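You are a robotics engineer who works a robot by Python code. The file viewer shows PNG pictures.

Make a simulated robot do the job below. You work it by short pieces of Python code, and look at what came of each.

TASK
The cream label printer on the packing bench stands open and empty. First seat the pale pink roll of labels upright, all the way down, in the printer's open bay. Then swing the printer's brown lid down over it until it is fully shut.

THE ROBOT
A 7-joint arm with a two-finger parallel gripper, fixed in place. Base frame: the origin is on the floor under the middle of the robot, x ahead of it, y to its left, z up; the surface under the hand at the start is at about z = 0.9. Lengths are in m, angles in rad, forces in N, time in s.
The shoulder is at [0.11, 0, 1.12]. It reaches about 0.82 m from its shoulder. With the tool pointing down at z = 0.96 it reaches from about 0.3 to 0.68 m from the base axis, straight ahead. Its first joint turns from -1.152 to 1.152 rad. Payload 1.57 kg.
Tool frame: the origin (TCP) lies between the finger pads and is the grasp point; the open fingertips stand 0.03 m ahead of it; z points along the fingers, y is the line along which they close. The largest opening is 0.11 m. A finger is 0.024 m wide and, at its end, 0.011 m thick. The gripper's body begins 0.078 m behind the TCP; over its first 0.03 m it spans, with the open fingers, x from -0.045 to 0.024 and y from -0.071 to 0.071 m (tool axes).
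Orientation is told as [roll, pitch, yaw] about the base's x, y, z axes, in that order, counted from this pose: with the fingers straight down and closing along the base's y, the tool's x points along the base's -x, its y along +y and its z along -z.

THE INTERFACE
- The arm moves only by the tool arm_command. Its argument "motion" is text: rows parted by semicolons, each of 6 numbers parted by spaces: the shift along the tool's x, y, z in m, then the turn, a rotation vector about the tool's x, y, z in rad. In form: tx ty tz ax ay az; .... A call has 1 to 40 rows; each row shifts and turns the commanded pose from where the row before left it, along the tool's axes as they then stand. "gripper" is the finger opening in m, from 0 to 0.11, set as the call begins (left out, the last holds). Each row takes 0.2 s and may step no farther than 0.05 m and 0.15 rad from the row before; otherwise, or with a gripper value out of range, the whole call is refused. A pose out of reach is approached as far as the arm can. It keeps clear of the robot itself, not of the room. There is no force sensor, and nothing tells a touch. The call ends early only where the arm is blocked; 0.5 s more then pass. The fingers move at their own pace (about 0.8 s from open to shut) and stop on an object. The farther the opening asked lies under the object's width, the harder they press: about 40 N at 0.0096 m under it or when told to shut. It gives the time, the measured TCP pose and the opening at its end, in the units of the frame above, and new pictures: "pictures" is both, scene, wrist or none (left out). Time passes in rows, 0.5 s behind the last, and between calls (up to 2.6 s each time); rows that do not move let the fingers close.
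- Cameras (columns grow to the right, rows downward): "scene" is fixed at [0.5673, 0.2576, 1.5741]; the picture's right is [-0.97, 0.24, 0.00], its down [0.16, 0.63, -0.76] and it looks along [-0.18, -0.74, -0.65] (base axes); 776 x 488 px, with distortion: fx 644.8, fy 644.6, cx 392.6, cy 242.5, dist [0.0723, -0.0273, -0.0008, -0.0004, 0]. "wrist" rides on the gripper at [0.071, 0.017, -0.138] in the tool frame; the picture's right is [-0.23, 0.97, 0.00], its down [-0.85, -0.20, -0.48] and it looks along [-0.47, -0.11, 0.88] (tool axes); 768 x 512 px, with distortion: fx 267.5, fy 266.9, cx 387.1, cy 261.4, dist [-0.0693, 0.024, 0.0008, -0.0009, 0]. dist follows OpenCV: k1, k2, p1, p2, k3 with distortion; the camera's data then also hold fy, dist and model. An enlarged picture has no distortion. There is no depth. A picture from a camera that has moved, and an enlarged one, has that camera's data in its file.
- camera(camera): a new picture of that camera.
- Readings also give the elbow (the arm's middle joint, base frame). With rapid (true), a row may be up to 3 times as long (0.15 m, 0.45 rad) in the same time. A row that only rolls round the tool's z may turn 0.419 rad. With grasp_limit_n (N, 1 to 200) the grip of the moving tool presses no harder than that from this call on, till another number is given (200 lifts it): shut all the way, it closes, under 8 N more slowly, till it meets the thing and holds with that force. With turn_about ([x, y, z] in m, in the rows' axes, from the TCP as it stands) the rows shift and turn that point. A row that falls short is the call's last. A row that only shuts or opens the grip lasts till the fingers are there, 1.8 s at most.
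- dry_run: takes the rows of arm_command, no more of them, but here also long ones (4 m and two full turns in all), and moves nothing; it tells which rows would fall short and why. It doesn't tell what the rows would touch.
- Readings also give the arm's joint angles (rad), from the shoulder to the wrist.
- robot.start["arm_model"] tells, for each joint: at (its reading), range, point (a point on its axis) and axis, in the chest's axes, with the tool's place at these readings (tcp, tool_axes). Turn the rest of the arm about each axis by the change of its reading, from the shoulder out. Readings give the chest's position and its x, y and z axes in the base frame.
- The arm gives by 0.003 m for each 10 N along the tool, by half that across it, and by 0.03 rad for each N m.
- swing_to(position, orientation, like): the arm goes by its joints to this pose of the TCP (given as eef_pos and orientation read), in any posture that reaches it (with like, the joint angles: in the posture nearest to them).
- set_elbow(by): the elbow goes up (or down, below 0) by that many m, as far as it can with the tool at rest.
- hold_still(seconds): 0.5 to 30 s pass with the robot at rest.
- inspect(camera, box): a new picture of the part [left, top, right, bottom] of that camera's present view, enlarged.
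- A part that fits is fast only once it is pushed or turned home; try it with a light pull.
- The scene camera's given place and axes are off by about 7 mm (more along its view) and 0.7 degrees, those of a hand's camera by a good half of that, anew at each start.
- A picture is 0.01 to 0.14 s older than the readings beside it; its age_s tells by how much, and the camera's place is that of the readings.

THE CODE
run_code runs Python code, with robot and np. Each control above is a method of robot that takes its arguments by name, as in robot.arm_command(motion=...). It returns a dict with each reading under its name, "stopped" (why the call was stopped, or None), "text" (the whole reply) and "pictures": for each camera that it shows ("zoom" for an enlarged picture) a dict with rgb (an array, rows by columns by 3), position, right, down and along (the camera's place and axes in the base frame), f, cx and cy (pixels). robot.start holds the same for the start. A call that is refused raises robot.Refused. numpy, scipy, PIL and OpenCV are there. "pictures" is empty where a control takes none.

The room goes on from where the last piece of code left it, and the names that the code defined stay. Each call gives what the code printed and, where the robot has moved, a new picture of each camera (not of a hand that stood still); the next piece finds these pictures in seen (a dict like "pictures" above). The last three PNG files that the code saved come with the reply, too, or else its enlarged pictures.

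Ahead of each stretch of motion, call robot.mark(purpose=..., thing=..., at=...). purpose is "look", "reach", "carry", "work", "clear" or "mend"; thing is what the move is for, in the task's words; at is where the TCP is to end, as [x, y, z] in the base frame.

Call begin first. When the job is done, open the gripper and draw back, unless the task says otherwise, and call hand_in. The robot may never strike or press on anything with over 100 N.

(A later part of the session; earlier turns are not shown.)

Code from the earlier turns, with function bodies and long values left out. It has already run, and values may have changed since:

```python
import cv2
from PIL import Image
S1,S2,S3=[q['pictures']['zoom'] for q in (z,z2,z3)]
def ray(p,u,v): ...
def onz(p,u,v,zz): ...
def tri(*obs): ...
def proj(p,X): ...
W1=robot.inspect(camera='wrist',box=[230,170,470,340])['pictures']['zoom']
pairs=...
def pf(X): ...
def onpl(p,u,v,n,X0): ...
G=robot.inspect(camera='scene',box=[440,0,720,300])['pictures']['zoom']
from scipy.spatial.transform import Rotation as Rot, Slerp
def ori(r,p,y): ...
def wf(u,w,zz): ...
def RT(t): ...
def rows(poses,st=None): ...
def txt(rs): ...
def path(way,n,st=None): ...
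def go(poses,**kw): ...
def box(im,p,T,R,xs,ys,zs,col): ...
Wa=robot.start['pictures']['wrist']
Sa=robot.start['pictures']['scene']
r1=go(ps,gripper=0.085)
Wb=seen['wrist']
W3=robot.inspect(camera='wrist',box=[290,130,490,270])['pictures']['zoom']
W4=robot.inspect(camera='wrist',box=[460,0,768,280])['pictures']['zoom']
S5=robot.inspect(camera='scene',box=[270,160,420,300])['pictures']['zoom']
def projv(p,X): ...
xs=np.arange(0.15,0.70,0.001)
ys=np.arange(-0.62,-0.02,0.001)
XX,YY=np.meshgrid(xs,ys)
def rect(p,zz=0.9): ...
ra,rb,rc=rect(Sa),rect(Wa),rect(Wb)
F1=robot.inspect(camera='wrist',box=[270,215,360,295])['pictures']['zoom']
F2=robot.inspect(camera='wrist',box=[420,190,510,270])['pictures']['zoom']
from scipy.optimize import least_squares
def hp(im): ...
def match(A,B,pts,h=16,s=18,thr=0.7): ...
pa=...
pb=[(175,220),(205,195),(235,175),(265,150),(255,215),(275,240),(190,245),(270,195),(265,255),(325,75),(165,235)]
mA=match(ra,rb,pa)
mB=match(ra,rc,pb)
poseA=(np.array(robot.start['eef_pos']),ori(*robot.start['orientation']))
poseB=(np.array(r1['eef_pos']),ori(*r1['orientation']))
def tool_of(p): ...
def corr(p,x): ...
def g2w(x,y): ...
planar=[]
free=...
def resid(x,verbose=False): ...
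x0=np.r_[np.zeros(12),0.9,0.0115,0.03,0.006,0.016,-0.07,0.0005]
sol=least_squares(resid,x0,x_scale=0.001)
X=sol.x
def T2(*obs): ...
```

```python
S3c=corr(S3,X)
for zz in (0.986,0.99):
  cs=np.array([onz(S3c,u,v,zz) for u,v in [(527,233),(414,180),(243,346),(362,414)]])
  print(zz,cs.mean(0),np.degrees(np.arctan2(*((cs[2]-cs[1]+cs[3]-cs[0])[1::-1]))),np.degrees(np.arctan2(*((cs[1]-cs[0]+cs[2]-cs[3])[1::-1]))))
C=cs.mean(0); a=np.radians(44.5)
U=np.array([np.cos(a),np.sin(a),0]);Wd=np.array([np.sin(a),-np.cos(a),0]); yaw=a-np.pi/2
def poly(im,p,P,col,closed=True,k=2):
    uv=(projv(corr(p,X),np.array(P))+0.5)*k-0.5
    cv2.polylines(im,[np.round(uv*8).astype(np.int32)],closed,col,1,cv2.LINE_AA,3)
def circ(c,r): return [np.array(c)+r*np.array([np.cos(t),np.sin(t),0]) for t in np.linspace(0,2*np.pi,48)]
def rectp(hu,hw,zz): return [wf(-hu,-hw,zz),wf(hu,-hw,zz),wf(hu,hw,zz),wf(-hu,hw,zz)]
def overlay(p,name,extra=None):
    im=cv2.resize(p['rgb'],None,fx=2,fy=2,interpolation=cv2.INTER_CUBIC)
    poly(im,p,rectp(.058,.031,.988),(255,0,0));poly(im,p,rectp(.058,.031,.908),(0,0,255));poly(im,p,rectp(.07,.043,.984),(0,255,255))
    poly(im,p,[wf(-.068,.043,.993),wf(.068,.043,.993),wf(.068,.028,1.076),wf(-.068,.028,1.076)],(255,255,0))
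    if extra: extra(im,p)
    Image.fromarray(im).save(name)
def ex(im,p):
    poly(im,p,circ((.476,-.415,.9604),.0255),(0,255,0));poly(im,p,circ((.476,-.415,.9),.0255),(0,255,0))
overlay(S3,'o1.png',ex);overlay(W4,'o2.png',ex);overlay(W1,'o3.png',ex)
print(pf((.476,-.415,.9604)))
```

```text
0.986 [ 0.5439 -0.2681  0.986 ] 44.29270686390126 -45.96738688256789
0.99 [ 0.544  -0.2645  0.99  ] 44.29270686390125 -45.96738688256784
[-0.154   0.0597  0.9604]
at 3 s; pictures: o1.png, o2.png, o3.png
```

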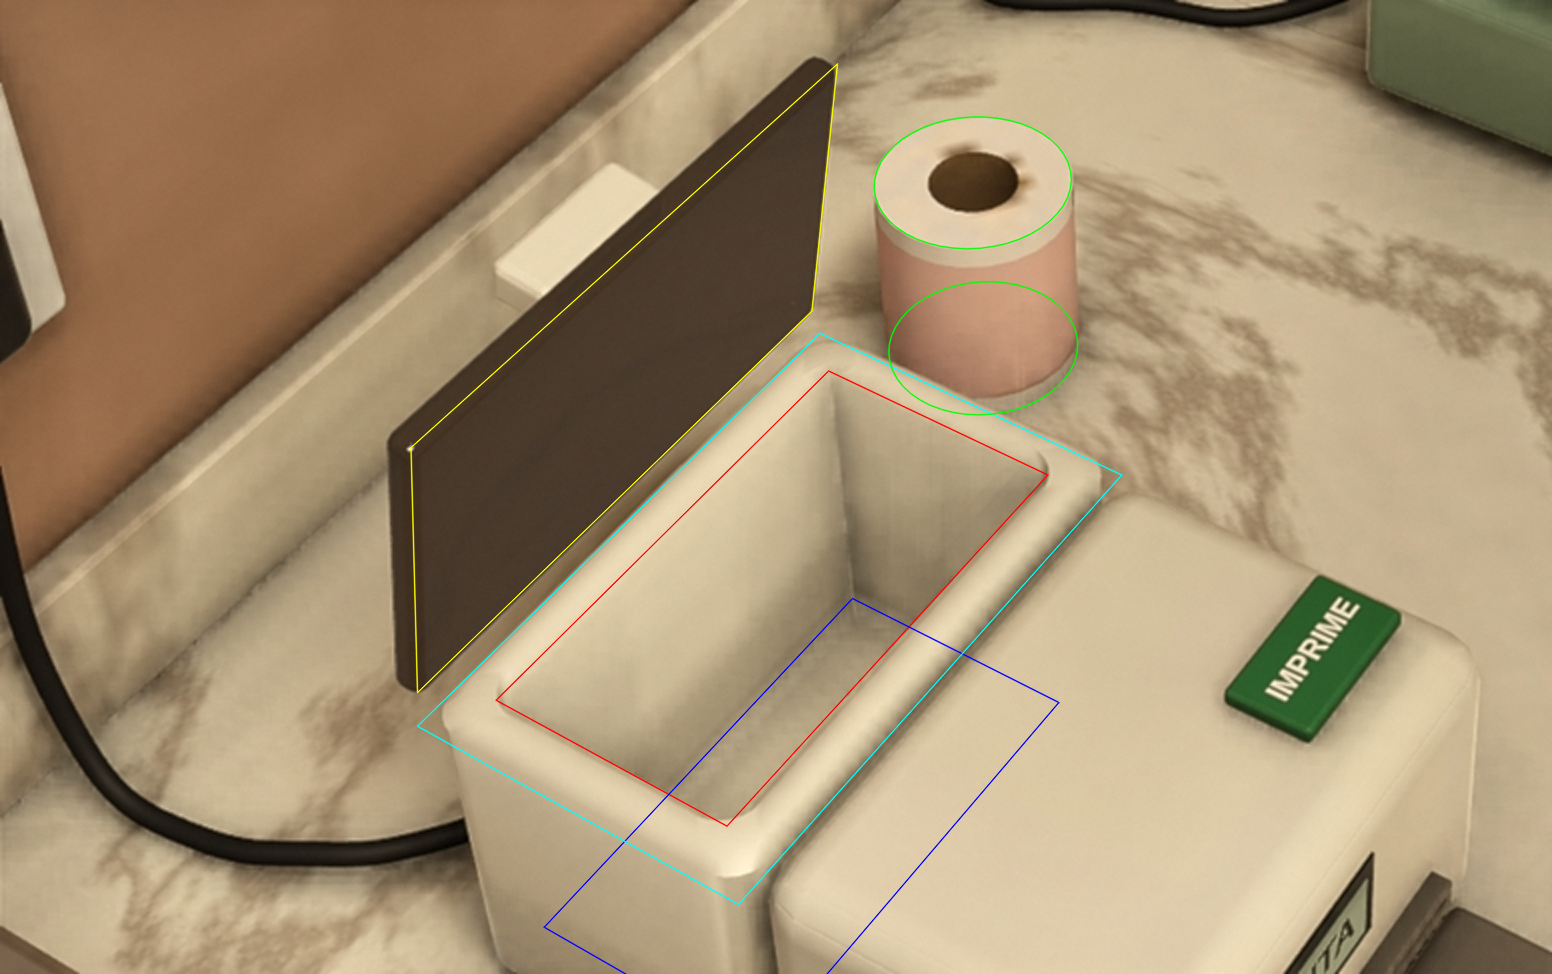

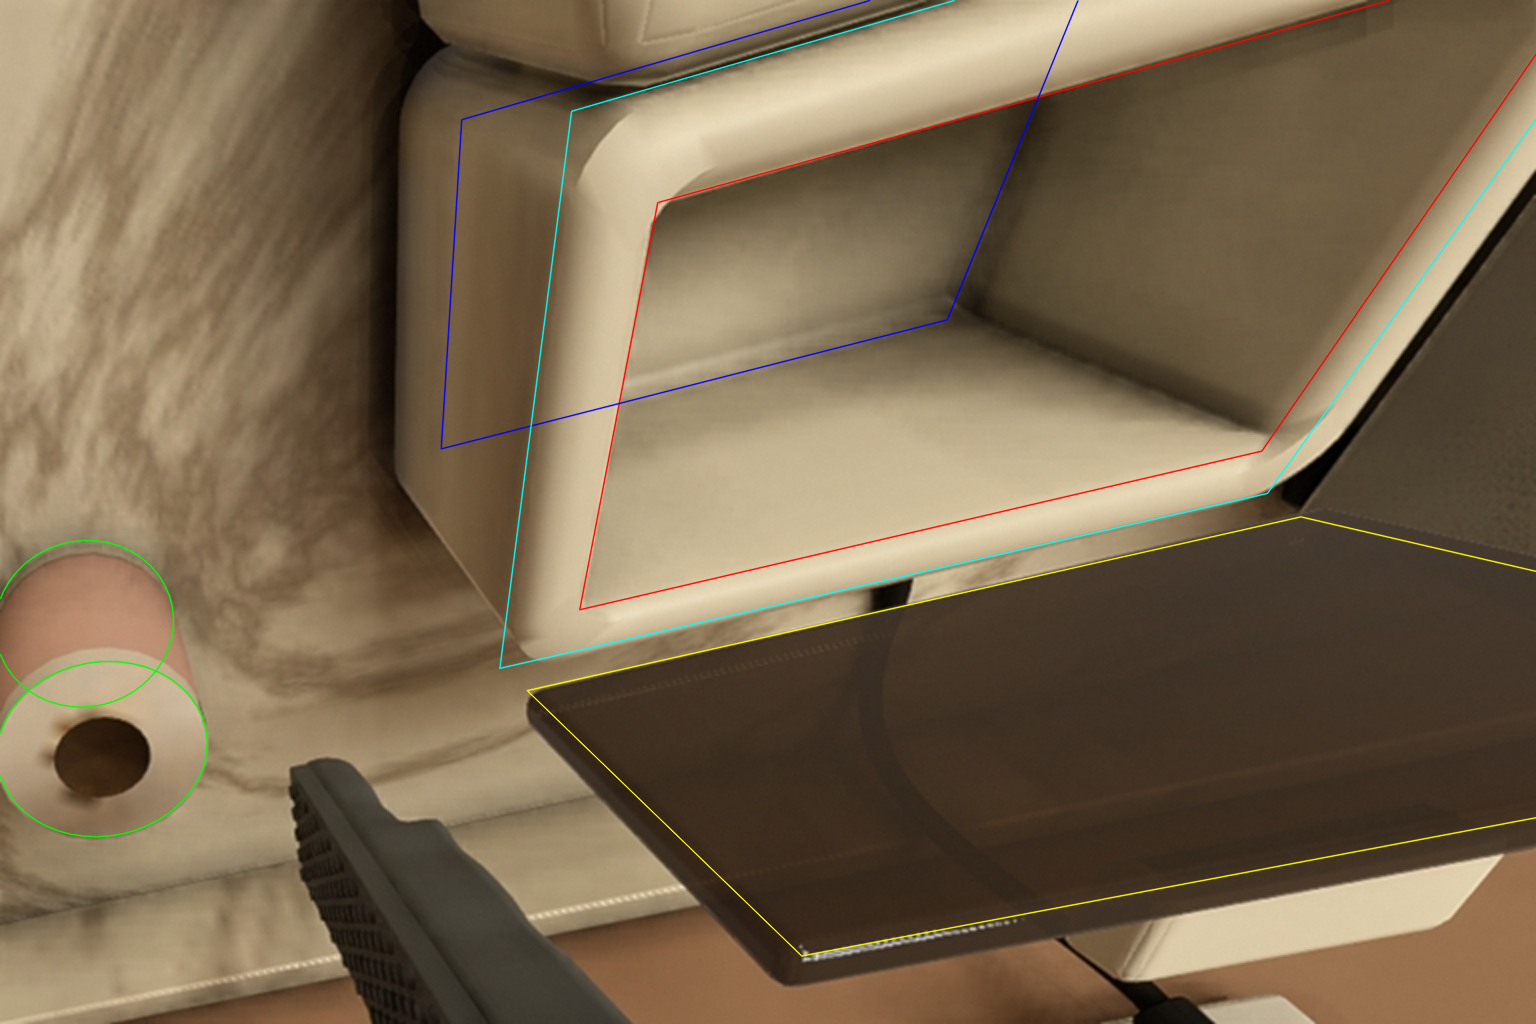

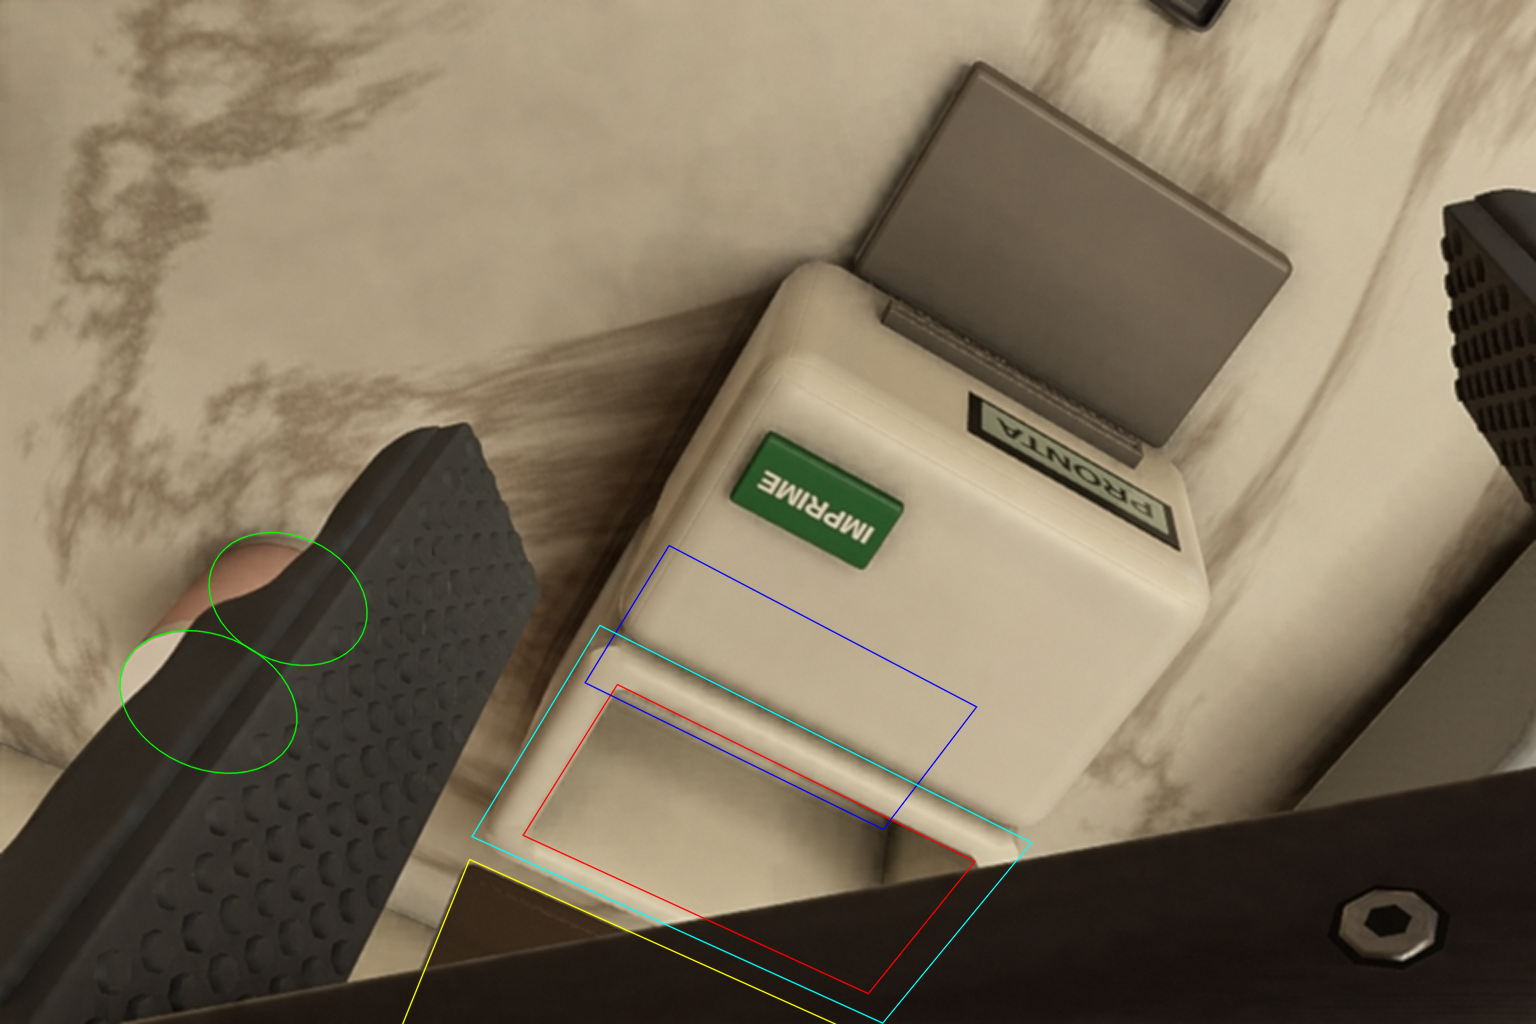

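```python
grasp=np.array([0.4762,-0.4152,0.9545])
robot.mark(purpose='reach',thing='pale pink roll of labels',at=grasp.tolist())
mid=grasp-0.045*RT(20)[:,2]
r2=go(path([(mid,RT(20)),(grasp,RT(20))],7),pictures='wrist')
Wc=r2['pictures']['wrist']
r3=robot.arm_command(motion='0 0 0 0 0 0',gripper=0.0,grasp_limit_n=20)
print(r3['text'])
```

```text
stopped None t 5.0 pos [0.477, -0.4137, 0.9523] pf [-0.1524  0.0595  0.9523] err [ 0.0008  0.0015 -0.0022] rot err [-0.0019  0.0034 -0.0052] grip 0.0849 q [0.63, 0.89, -0.234, 1.386, 0.309, 0.548, -0.187] elbow [0.3294, -0.1687, 1.313]
time_s: 7.0
eef_pos: [0.477, -0.4139, 0.9524]
orientation: [-0.002, -0.346, -0.794]
gripper_width: 0.0515
joint angles: [0.632, 0.89, -0.232, 1.384, 0.309, 0.548, -0.19]
elbow: [0.3294, -0.1687, 1.313]
joints allow a turn about the tool's z of: [3.665, -3.665]
chest position: [0.1095, 0.0005, 1.1194]
chest axes: [[1.0, 0.0, 0.0], [0.0, 1.0, 0.0], [0.0, 0.0, 1.0]]
at 7 s; pictures: scene, wrist
```

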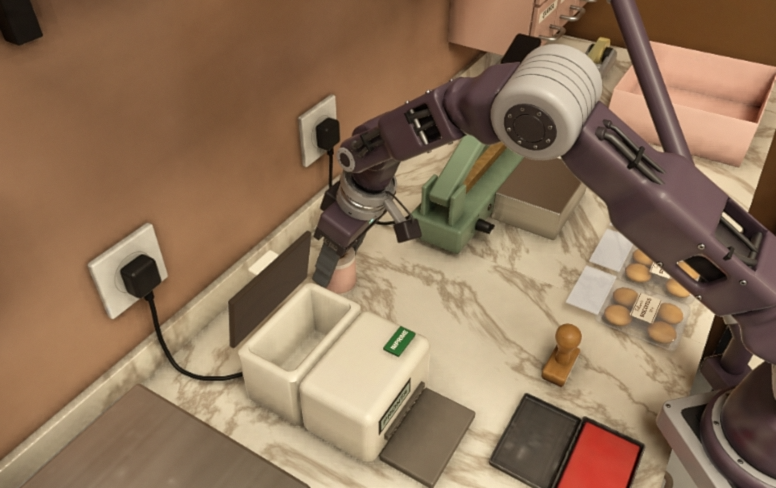

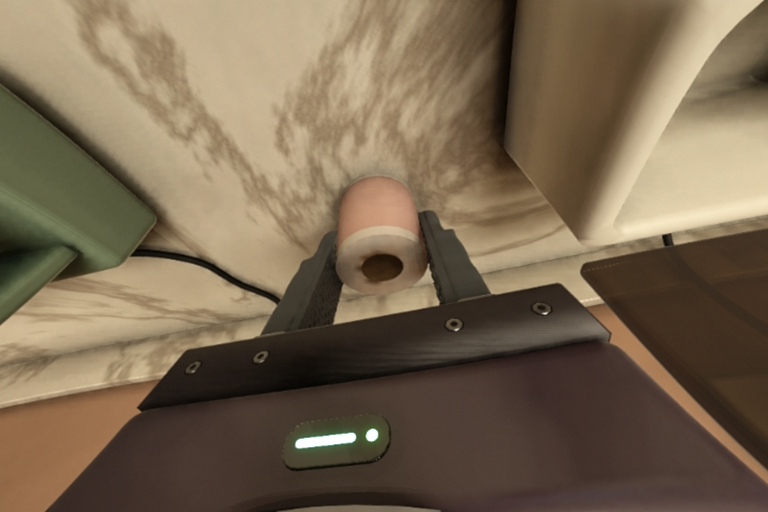

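```python
Wd_=seen['wrist']
Z0=robot.inspect(camera='wrist',box=[300,160,480,310])['pictures']['zoom']
poseC=(np.array(r3['eef_pos']),ori(*r3['orientation']))
robot.mark(purpose='carry',thing='pale pink roll of labels',at=wf(0,0,0.958).tolist())
way=[(wf(-0.153,0.05,0.995),RT(20)),(wf(-0.14,0.008,1.052),RT(20)),(wf(-0.095,-0.014,1.072),RT(20)),(wf(-0.035,-0.012,1.072),RT(20)),(wf(0,-0.003,1.06),RT(20))]
ps=path(way,14)
print(np.array([pf(p) for p,_ in ps]))
r4=go(ps)
Z1=robot.inspect(camera='wrist',box=[230,90,560,320])['pictures']['zoom']
Z2=robot.inspect(camera='scene',box=[210,220,400,400])['pictures']['zoom']
```

```text
[[-0.154   0.059   0.962 ]
 [-0.1537  0.0565  0.9741]
 [-0.1532  0.0518  0.9899]
 [-0.1519  0.0435  1.0082]
 [-0.1484  0.0287  1.029 ]
 [-0.1423  0.0121  1.0478]
 [-0.1285 -0.0022  1.0617]
 [-0.1025 -0.0132  1.0713]
 [-0.0777 -0.0138  1.072 ]
 [-0.0534 -0.013   1.072 ]
 [-0.033  -0.0118  1.0719]
 [-0.0175 -0.0088  1.0682]
 [-0.0065 -0.0053  1.0632]
 [-0.     -0.003   1.06  ]]
stopped None t 10.2 pos [0.5437, -0.2608, 1.0597] pf [ 0.0024 -0.0028  1.0597] err [ 0.0018  0.0015 -0.0003] rot err [ 0.0001  0.0014 -0.0012] grip 0.0515 q [0.136, 0.634, -0.412, 1.515, 0.176, 0.712, 0.244] elbow [0.3268, -0.0429, 1.375]
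at 10 s; pictures: scene, wrist, 023_zoom.png, 025_zoom.png, 026_zoom.png
```

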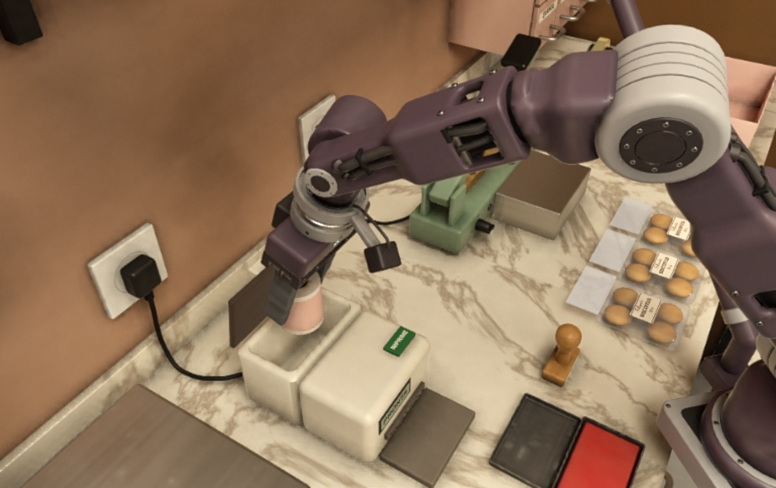

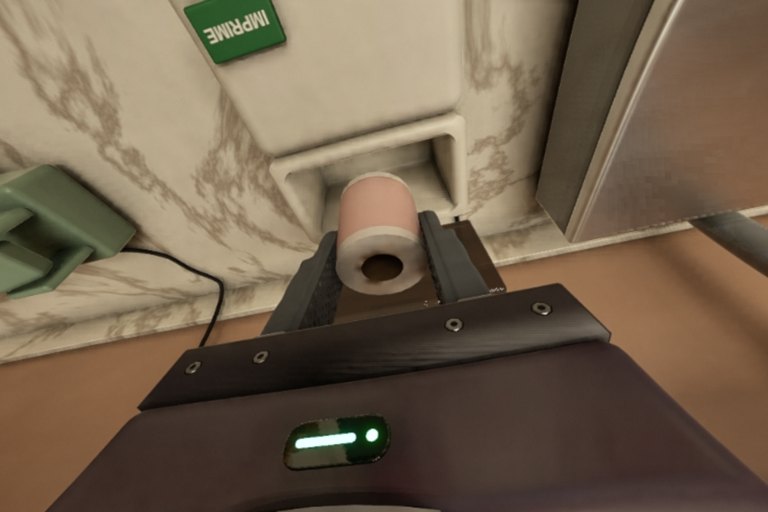

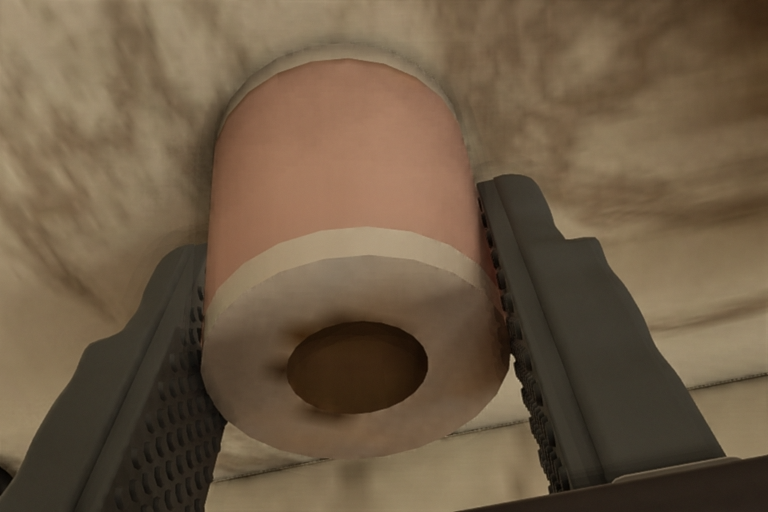

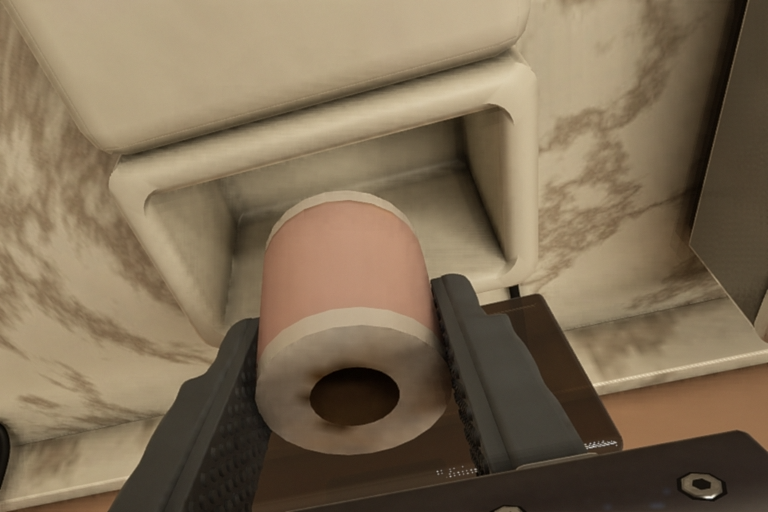

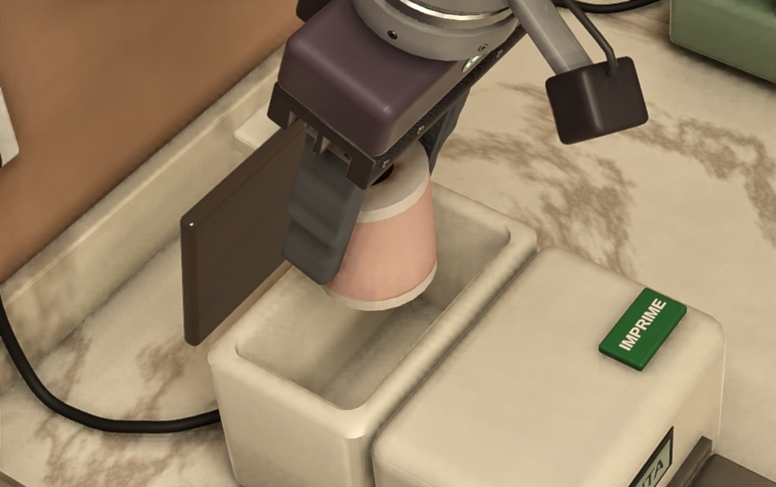

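```python
poseD=(np.array(r4['eef_pos']),ori(*r4['orientation']))
def ex2(im,p):
    t=poseD[0]
    poly(im,p,circ(t+[0,0,0.008],.0255),(0,255,0));poly(im,p,circ(t-[0,0,0.0524],.0255),(0,255,0))
def ex0(im,p):
    t=poseC[0]
    poly(im,p,circ(t+[0,0,0.008],.0255),(0,255,0));poly(im,p,circ(t-[0,0,0.0524],.0255),(0,255,0))
overlay(Z0,'o0.png',ex0);overlay(Z1,'o1.png',ex2);overlay(Z2,'o2.png',ex2)
x,e=T2((S3,428,300),(Z1,236,217));print('floor far-back',pf(x),e)
x,e=T2((W4,479,152),(Z1,466,163));print('floor near-back',pf(x),e)
```

```text
floor far-back [-0.055   0.0269  0.9123] [0.0002, 0.0002]
floor near-back [0.0582 0.0281 0.9096] [0.0005, 0.0005]
at 10 s; pictures: o0.png, o1.png, o2.png
```

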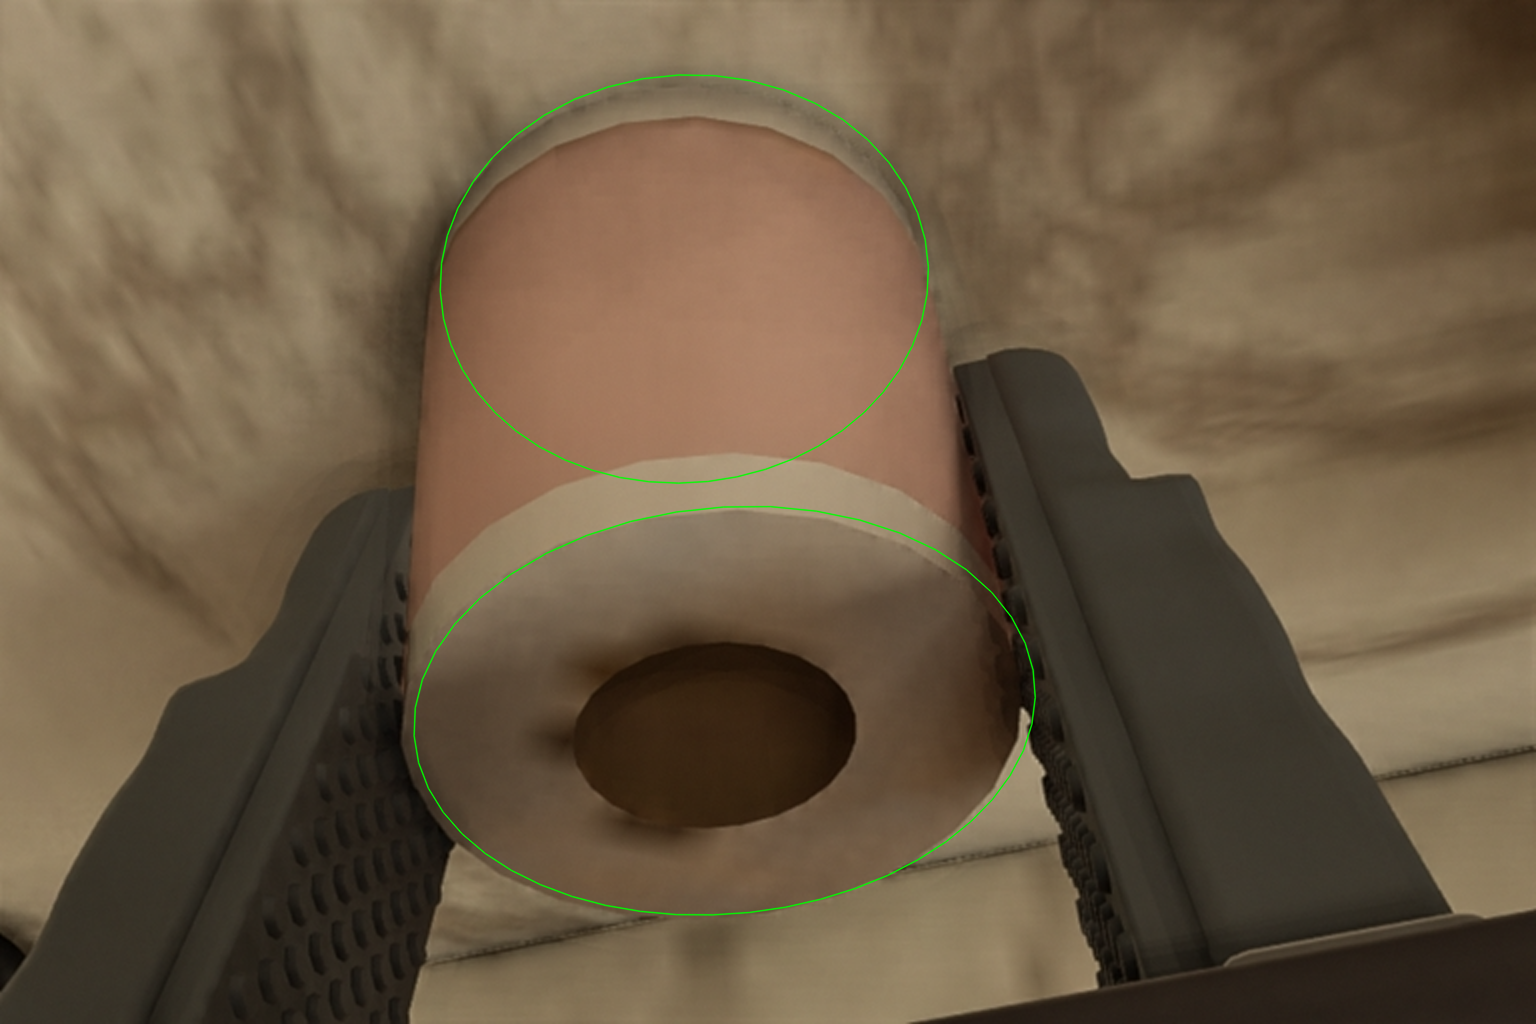

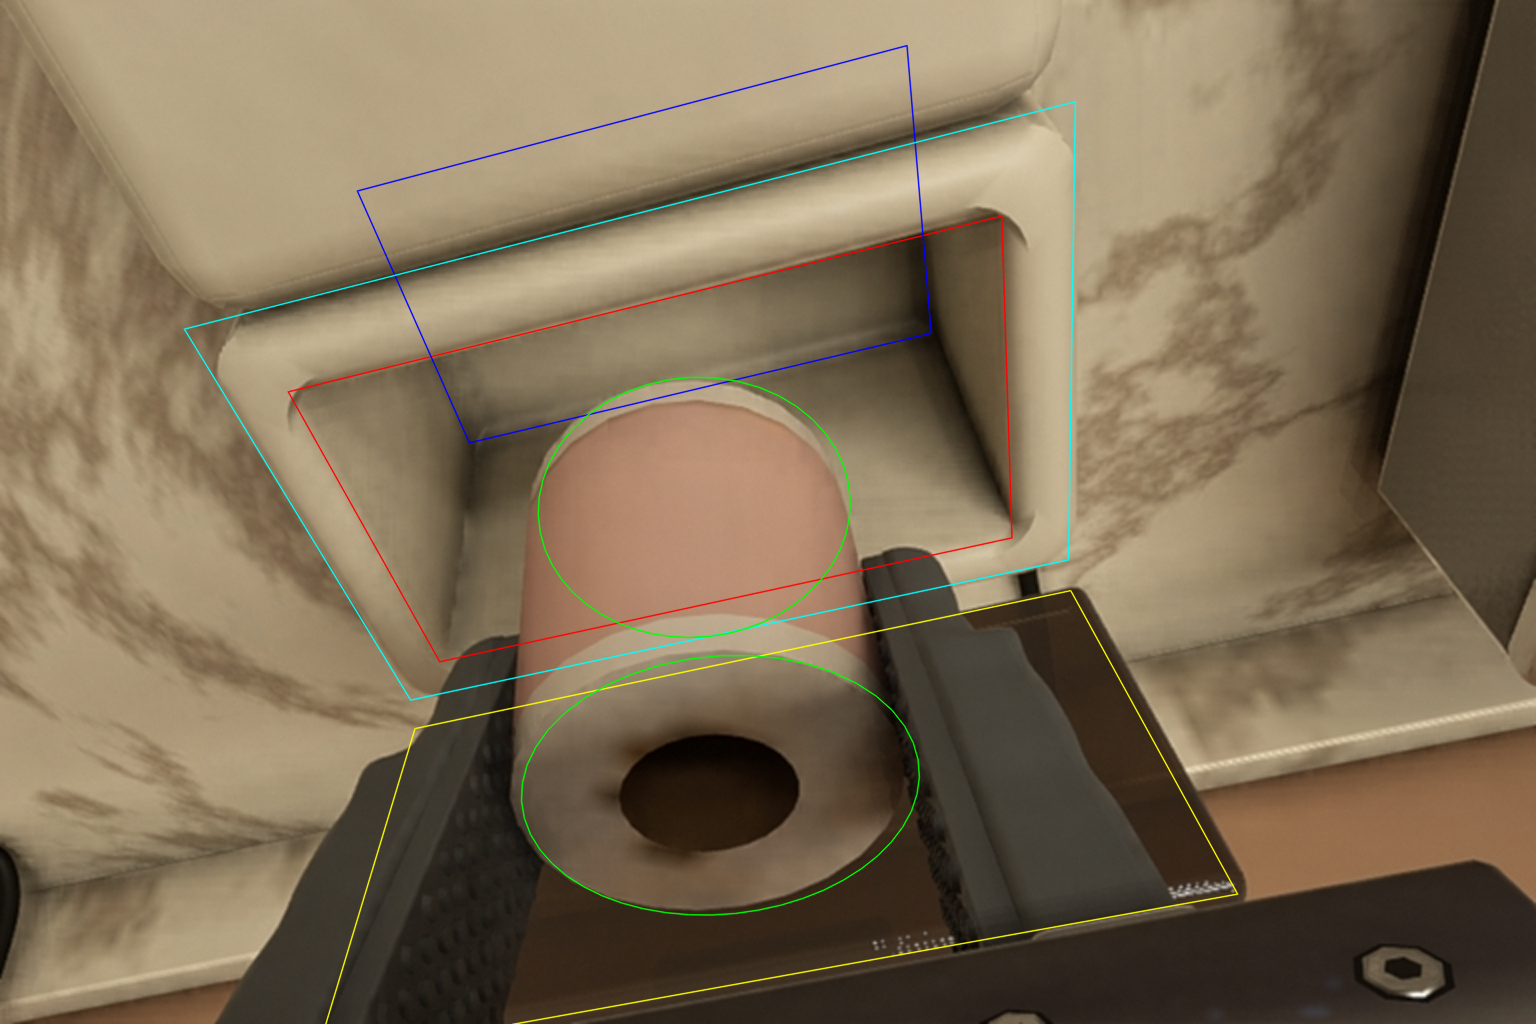

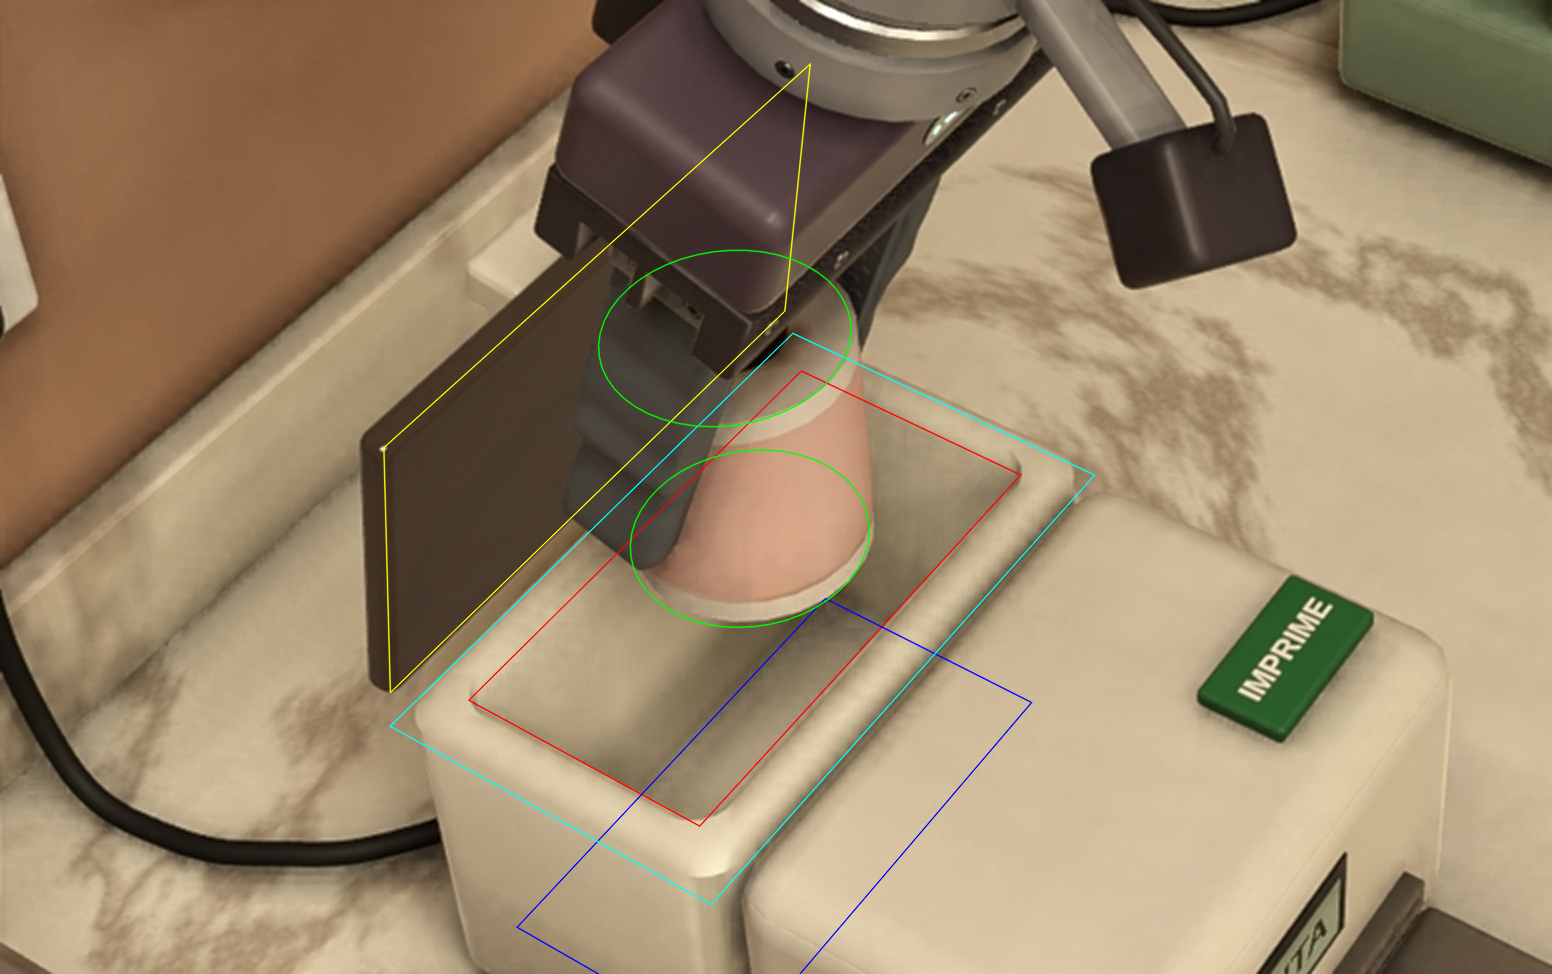

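```python
robot.mark(purpose='carry',thing='pale pink roll of labels',at=wf(0,0,0.9615).tolist())
r5=go(path([(wf(0,0.0,1.04),RT(20)),(wf(0,0.0005,0.9615),RT(20))],9))
Z3=robot.inspect(camera='wrist',box=[200,90,580,340])['pictures']['zoom']
Z4=robot.inspect(camera='scene',box=[210,220,400,400])['pictures']['zoom']
```

```text
stopped None t 12.3 pos [0.5438, -0.2644, 0.962] pf [-0.0001 -0.0002  0.962 ] err [-0.0006  0.0004  0.0005] rot err [ 0.0001  0.0014 -0.0012] grip 0.0515 q [0.182, 0.799, -0.346, 1.623, 0.255, 0.435, 0.194] elbow [0.3624, -0.0519, 1.3362]
at 12 s; pictures: scene, wrist, 029_zoom.png, 030_zoom.png
```

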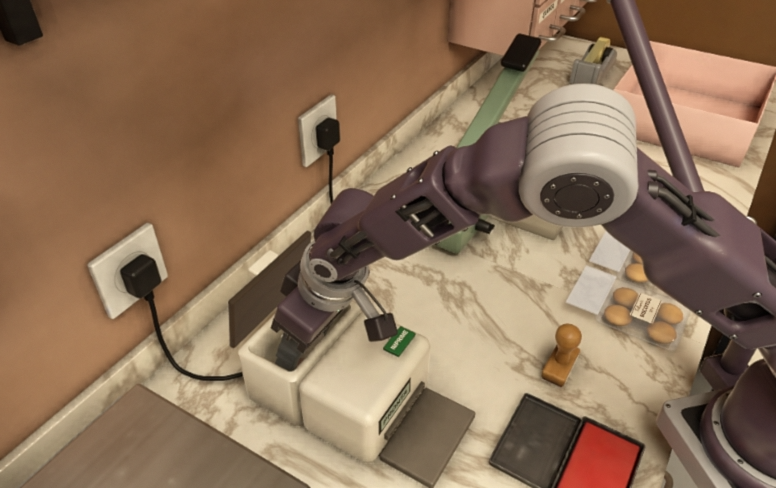

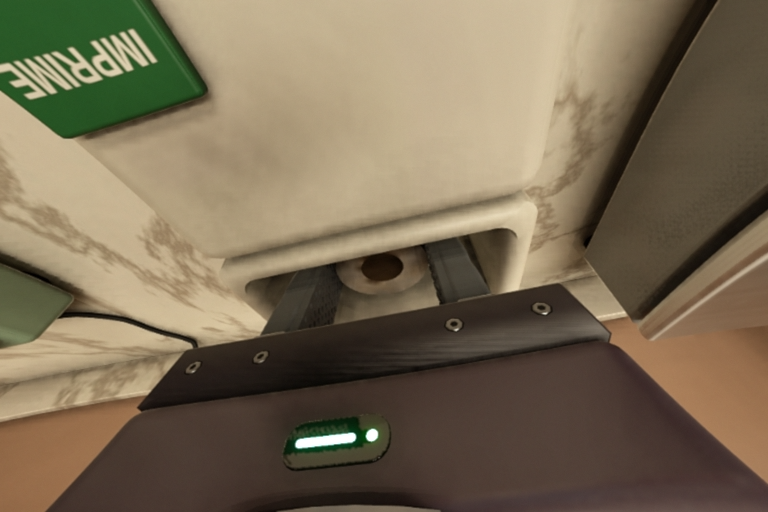

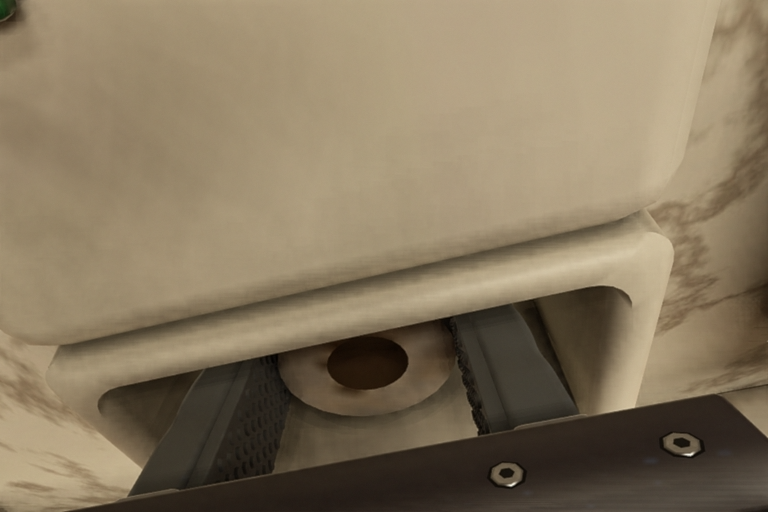

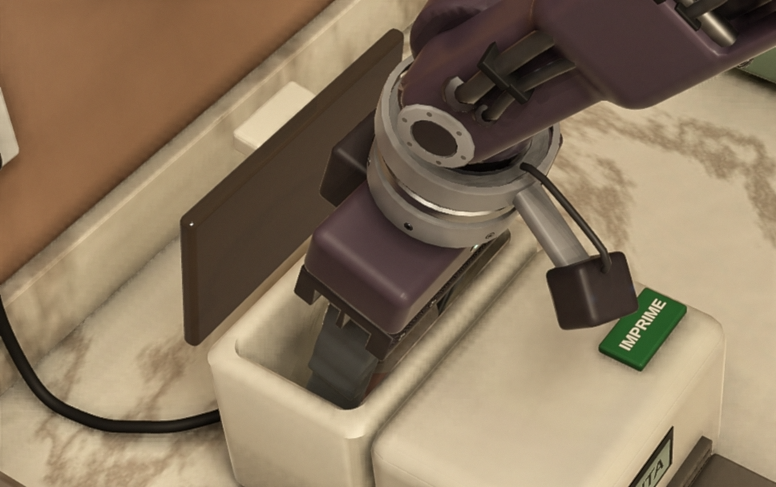

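```python
def camdir(p,u,v): return np.array([(u-p['cx'])/p['f'],(v-p['cy'])/p['f']])
print(camdir(Z0,357.5,367),camdir(Z1,354.5,396),camdir(Z3,367.5,363))
robot.mark(purpose='clear',thing='pale pink roll of labels',at=wf(0,-0.02,1.125).tolist())
r6=robot.arm_command(motion='0 0 0 0 0 0',gripper=0.066)
print(r6['text'])
Z5=robot.inspect(camera='wrist',box=[200,90,580,340])['pictures']['zoom']
```

```text
[-0.0177  0.0223] [-0.0183  0.0221] [-0.0182  0.0225]
time_s: 13.1
eef_pos: [0.5455, -0.2642, 0.96]
orientation: [-0.001, -0.351, -0.797]
gripper_width: 0.0662
joint angles: [0.183, 0.801, -0.344, 1.625, 0.257, 0.431, 0.194]
elbow: [0.3624, -0.0519, 1.3362]
joints allow a turn about the tool's z of: [3.491, -4.363]
chest position: [0.1095, 0.0005, 1.1194]
chest axes: [[1.0, 0.0, 0.0], [0.0, 1.0, 0.0], [0.0, 0.0, 1.0]]
at 13 s; pictures: scene, wrist, 033_zoom.png
```

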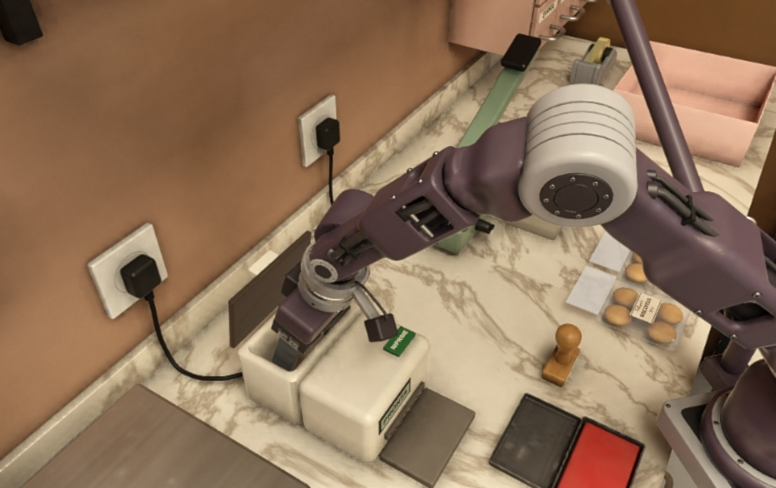

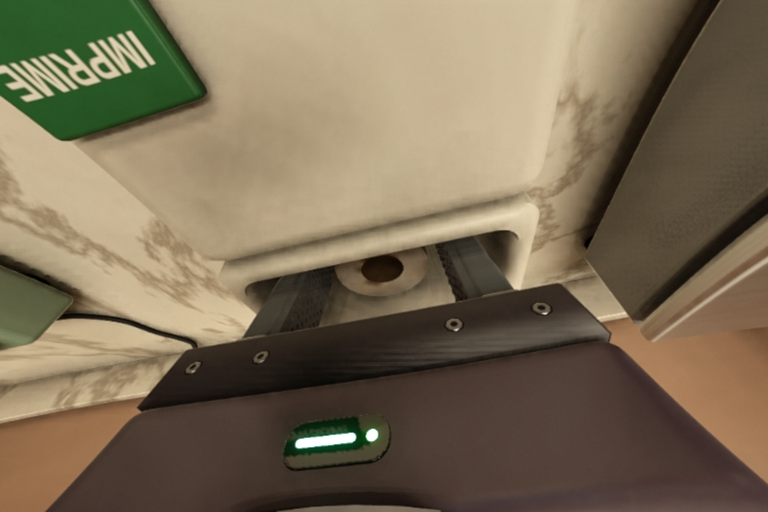

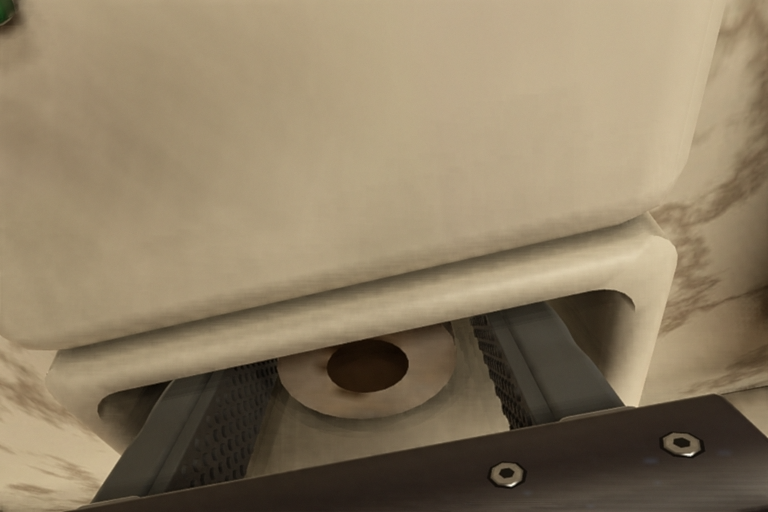

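```python
robot.mark(purpose='clear',thing='pale pink roll of labels',at=wf(0,-0.008,1.11).tolist())
r7=go(path([(wf(0,-0.007,1.0),RT(20)),(wf(0,-0.012,1.06),RT(19)),(wf(0,-0.008,1.11),RT(18))],8),pictures='both')
P7=r7['pictures']
robot.mark(purpose='reach',thing="printer's brown lid",at=wf(0,0.059,1.092).tolist())
ps=path([(wf(0,0.008,1.13),RT(17)),(wf(0,0.04,1.134),RT(16)),(wf(0,0.057,1.118),RT(15)),(wf(0,0.059,1.092),RT(15))],8)
print(np.array([pf(p) for p,_ in ps]))
dr=robot.dry_run(motion=txt(rows(ps)))['text'];print(dr)
if 'every row is in reach' in dr: r8=go(ps)
Z6=robot.inspect(camera='wrist',box=[230,60,560,320])['pictures']['zoom']
Z7=robot.inspect(camera='scene',box=[210,200,400,400])['pictures']['zoom']
```

```text
stopped None t 15.1 pos [0.5396, -0.2578, 1.1076] pf [ 0.0015 -0.0079  1.1076] err [ 0.0012  0.001  -0.0024] rot err [-0.0006 -0.0006 -0.0009] grip 0.0662 q [0.157, 0.574, -0.401, 1.391, 0.141, 0.916, 0.26] elbow [0.3078, -0.0427, 1.3862]
[[-0.     -0.0048  1.1166]
 [ 0.      0.0026  1.1267]
 [-0.      0.0159  1.1317]
 [ 0.      0.0356  1.1339]
 [-0.      0.0521  1.1268]
 [-0.      0.0578  1.1124]
 [ 0.      0.0588  1.0997]
 [ 0.      0.059   1.092 ]]
every row is in reach
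stopped None t 17.1 pos [0.5867, -0.3065, 1.0905] pf [0.001  0.0599 1.0905] err [ 0.0013  0.0001 -0.0015] rot err [-0.0016 -0.0015 -0.0029] grip 0.0662 q [0.339, 0.836, -0.291, 0.906, 0.152, 1.169, 0.246] elbow [0.3601, -0.096, 1.3268]
at 17 s; pictures: scene, wrist, 038_zoom.png, 039_zoom.png
```

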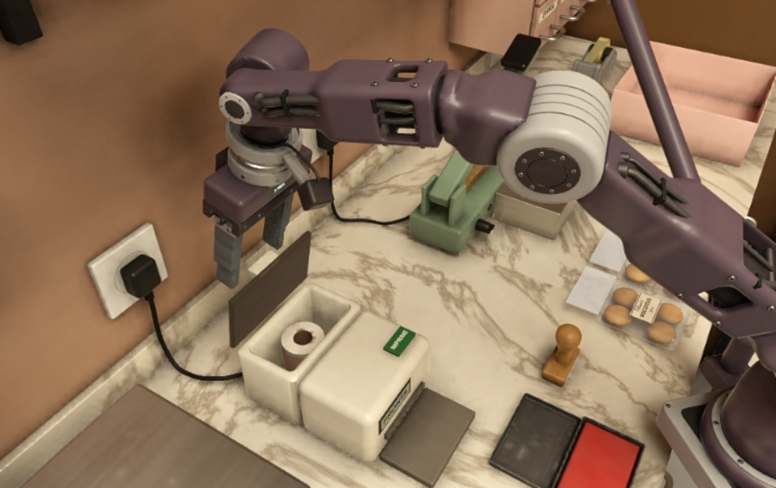

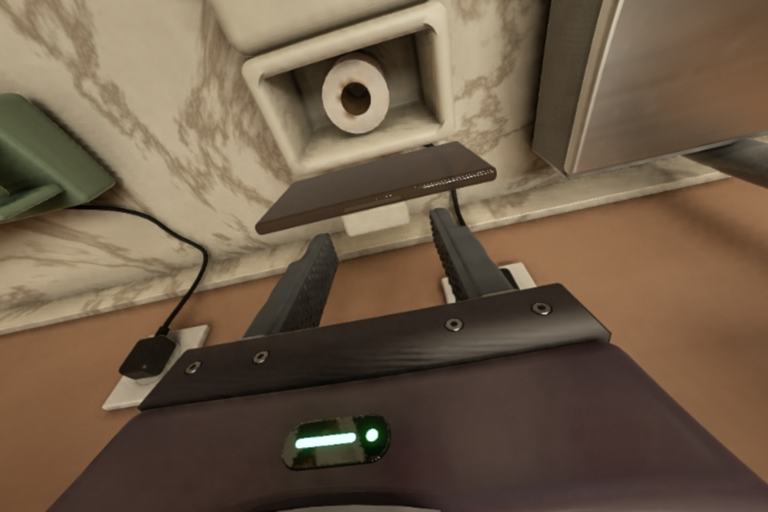

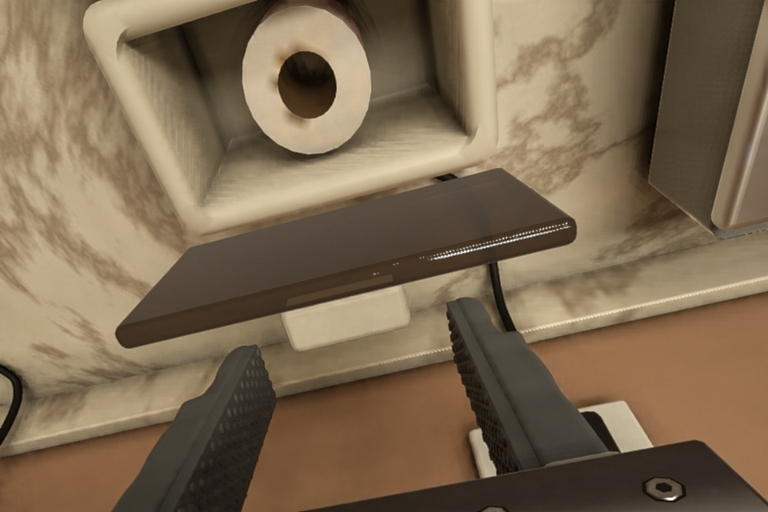

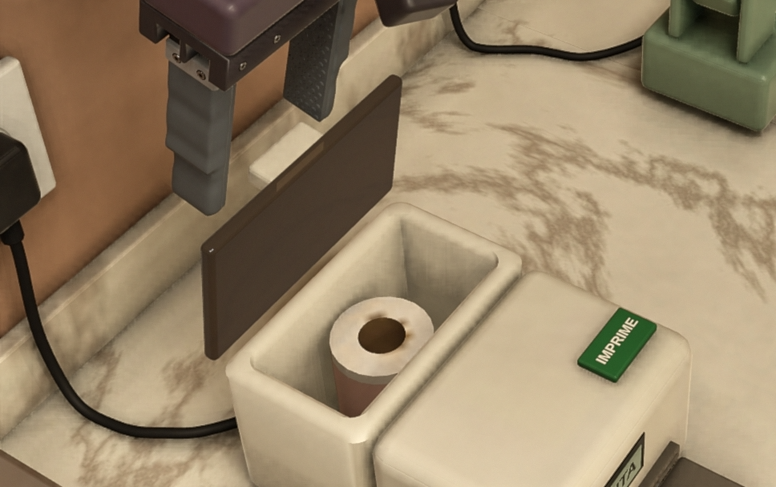

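```python
x,e=T2((Z7,382,335),(Z6,307,84.5));print('roll top',pf(x),e)
def exl(im,p):
    poly(im,p,circ(x,.0255),(0,255,0))
    poly(im,p,[wf(-.068,.0495,.9942),wf(.068,.0495,.9942),wf(.068,.0345,1.0772),wf(-.068,.0345,1.0772)],(255,0,255))
overlay(Z6,'o1.png',exl);overlay(Z7,'o2.png',exl)
H=np.array([0.0445,0.9925])
def tcp_for(th,t=15,r=0.065,off=0.006):
    th,t=np.radians(th),np.radians(t)
    P=H+r*np.array([-np.cos(th),np.sin(th)])+off*np.array([np.sin(th),np.cos(th)])
    T=P-0.029*np.array([np.sin(t),-np.cos(t)])+0.0115*np.array([np.cos(t),np.sin(t)])
    return wf(0,T[0],T[1])
for th in (90,80,60,40,20,10,0): print(th,pf(tcp_for(th)))
```

```text
roll top [ 0.0014 -0.0006  0.972 ] [0.0012, 0.0012]
90 [0.     0.0541 1.0885]
80 [-0.      0.0427  1.0885]
60 [0.     0.0208 1.0828]
40 [-0.      0.0022  1.0699]
20 [ 0.     -0.0109  1.0514]
10 [ 0.     -0.0149  1.0407]
0 [ 0.     -0.0169  1.0295]
at 17 s; pictures: o1.png, o2.png
```

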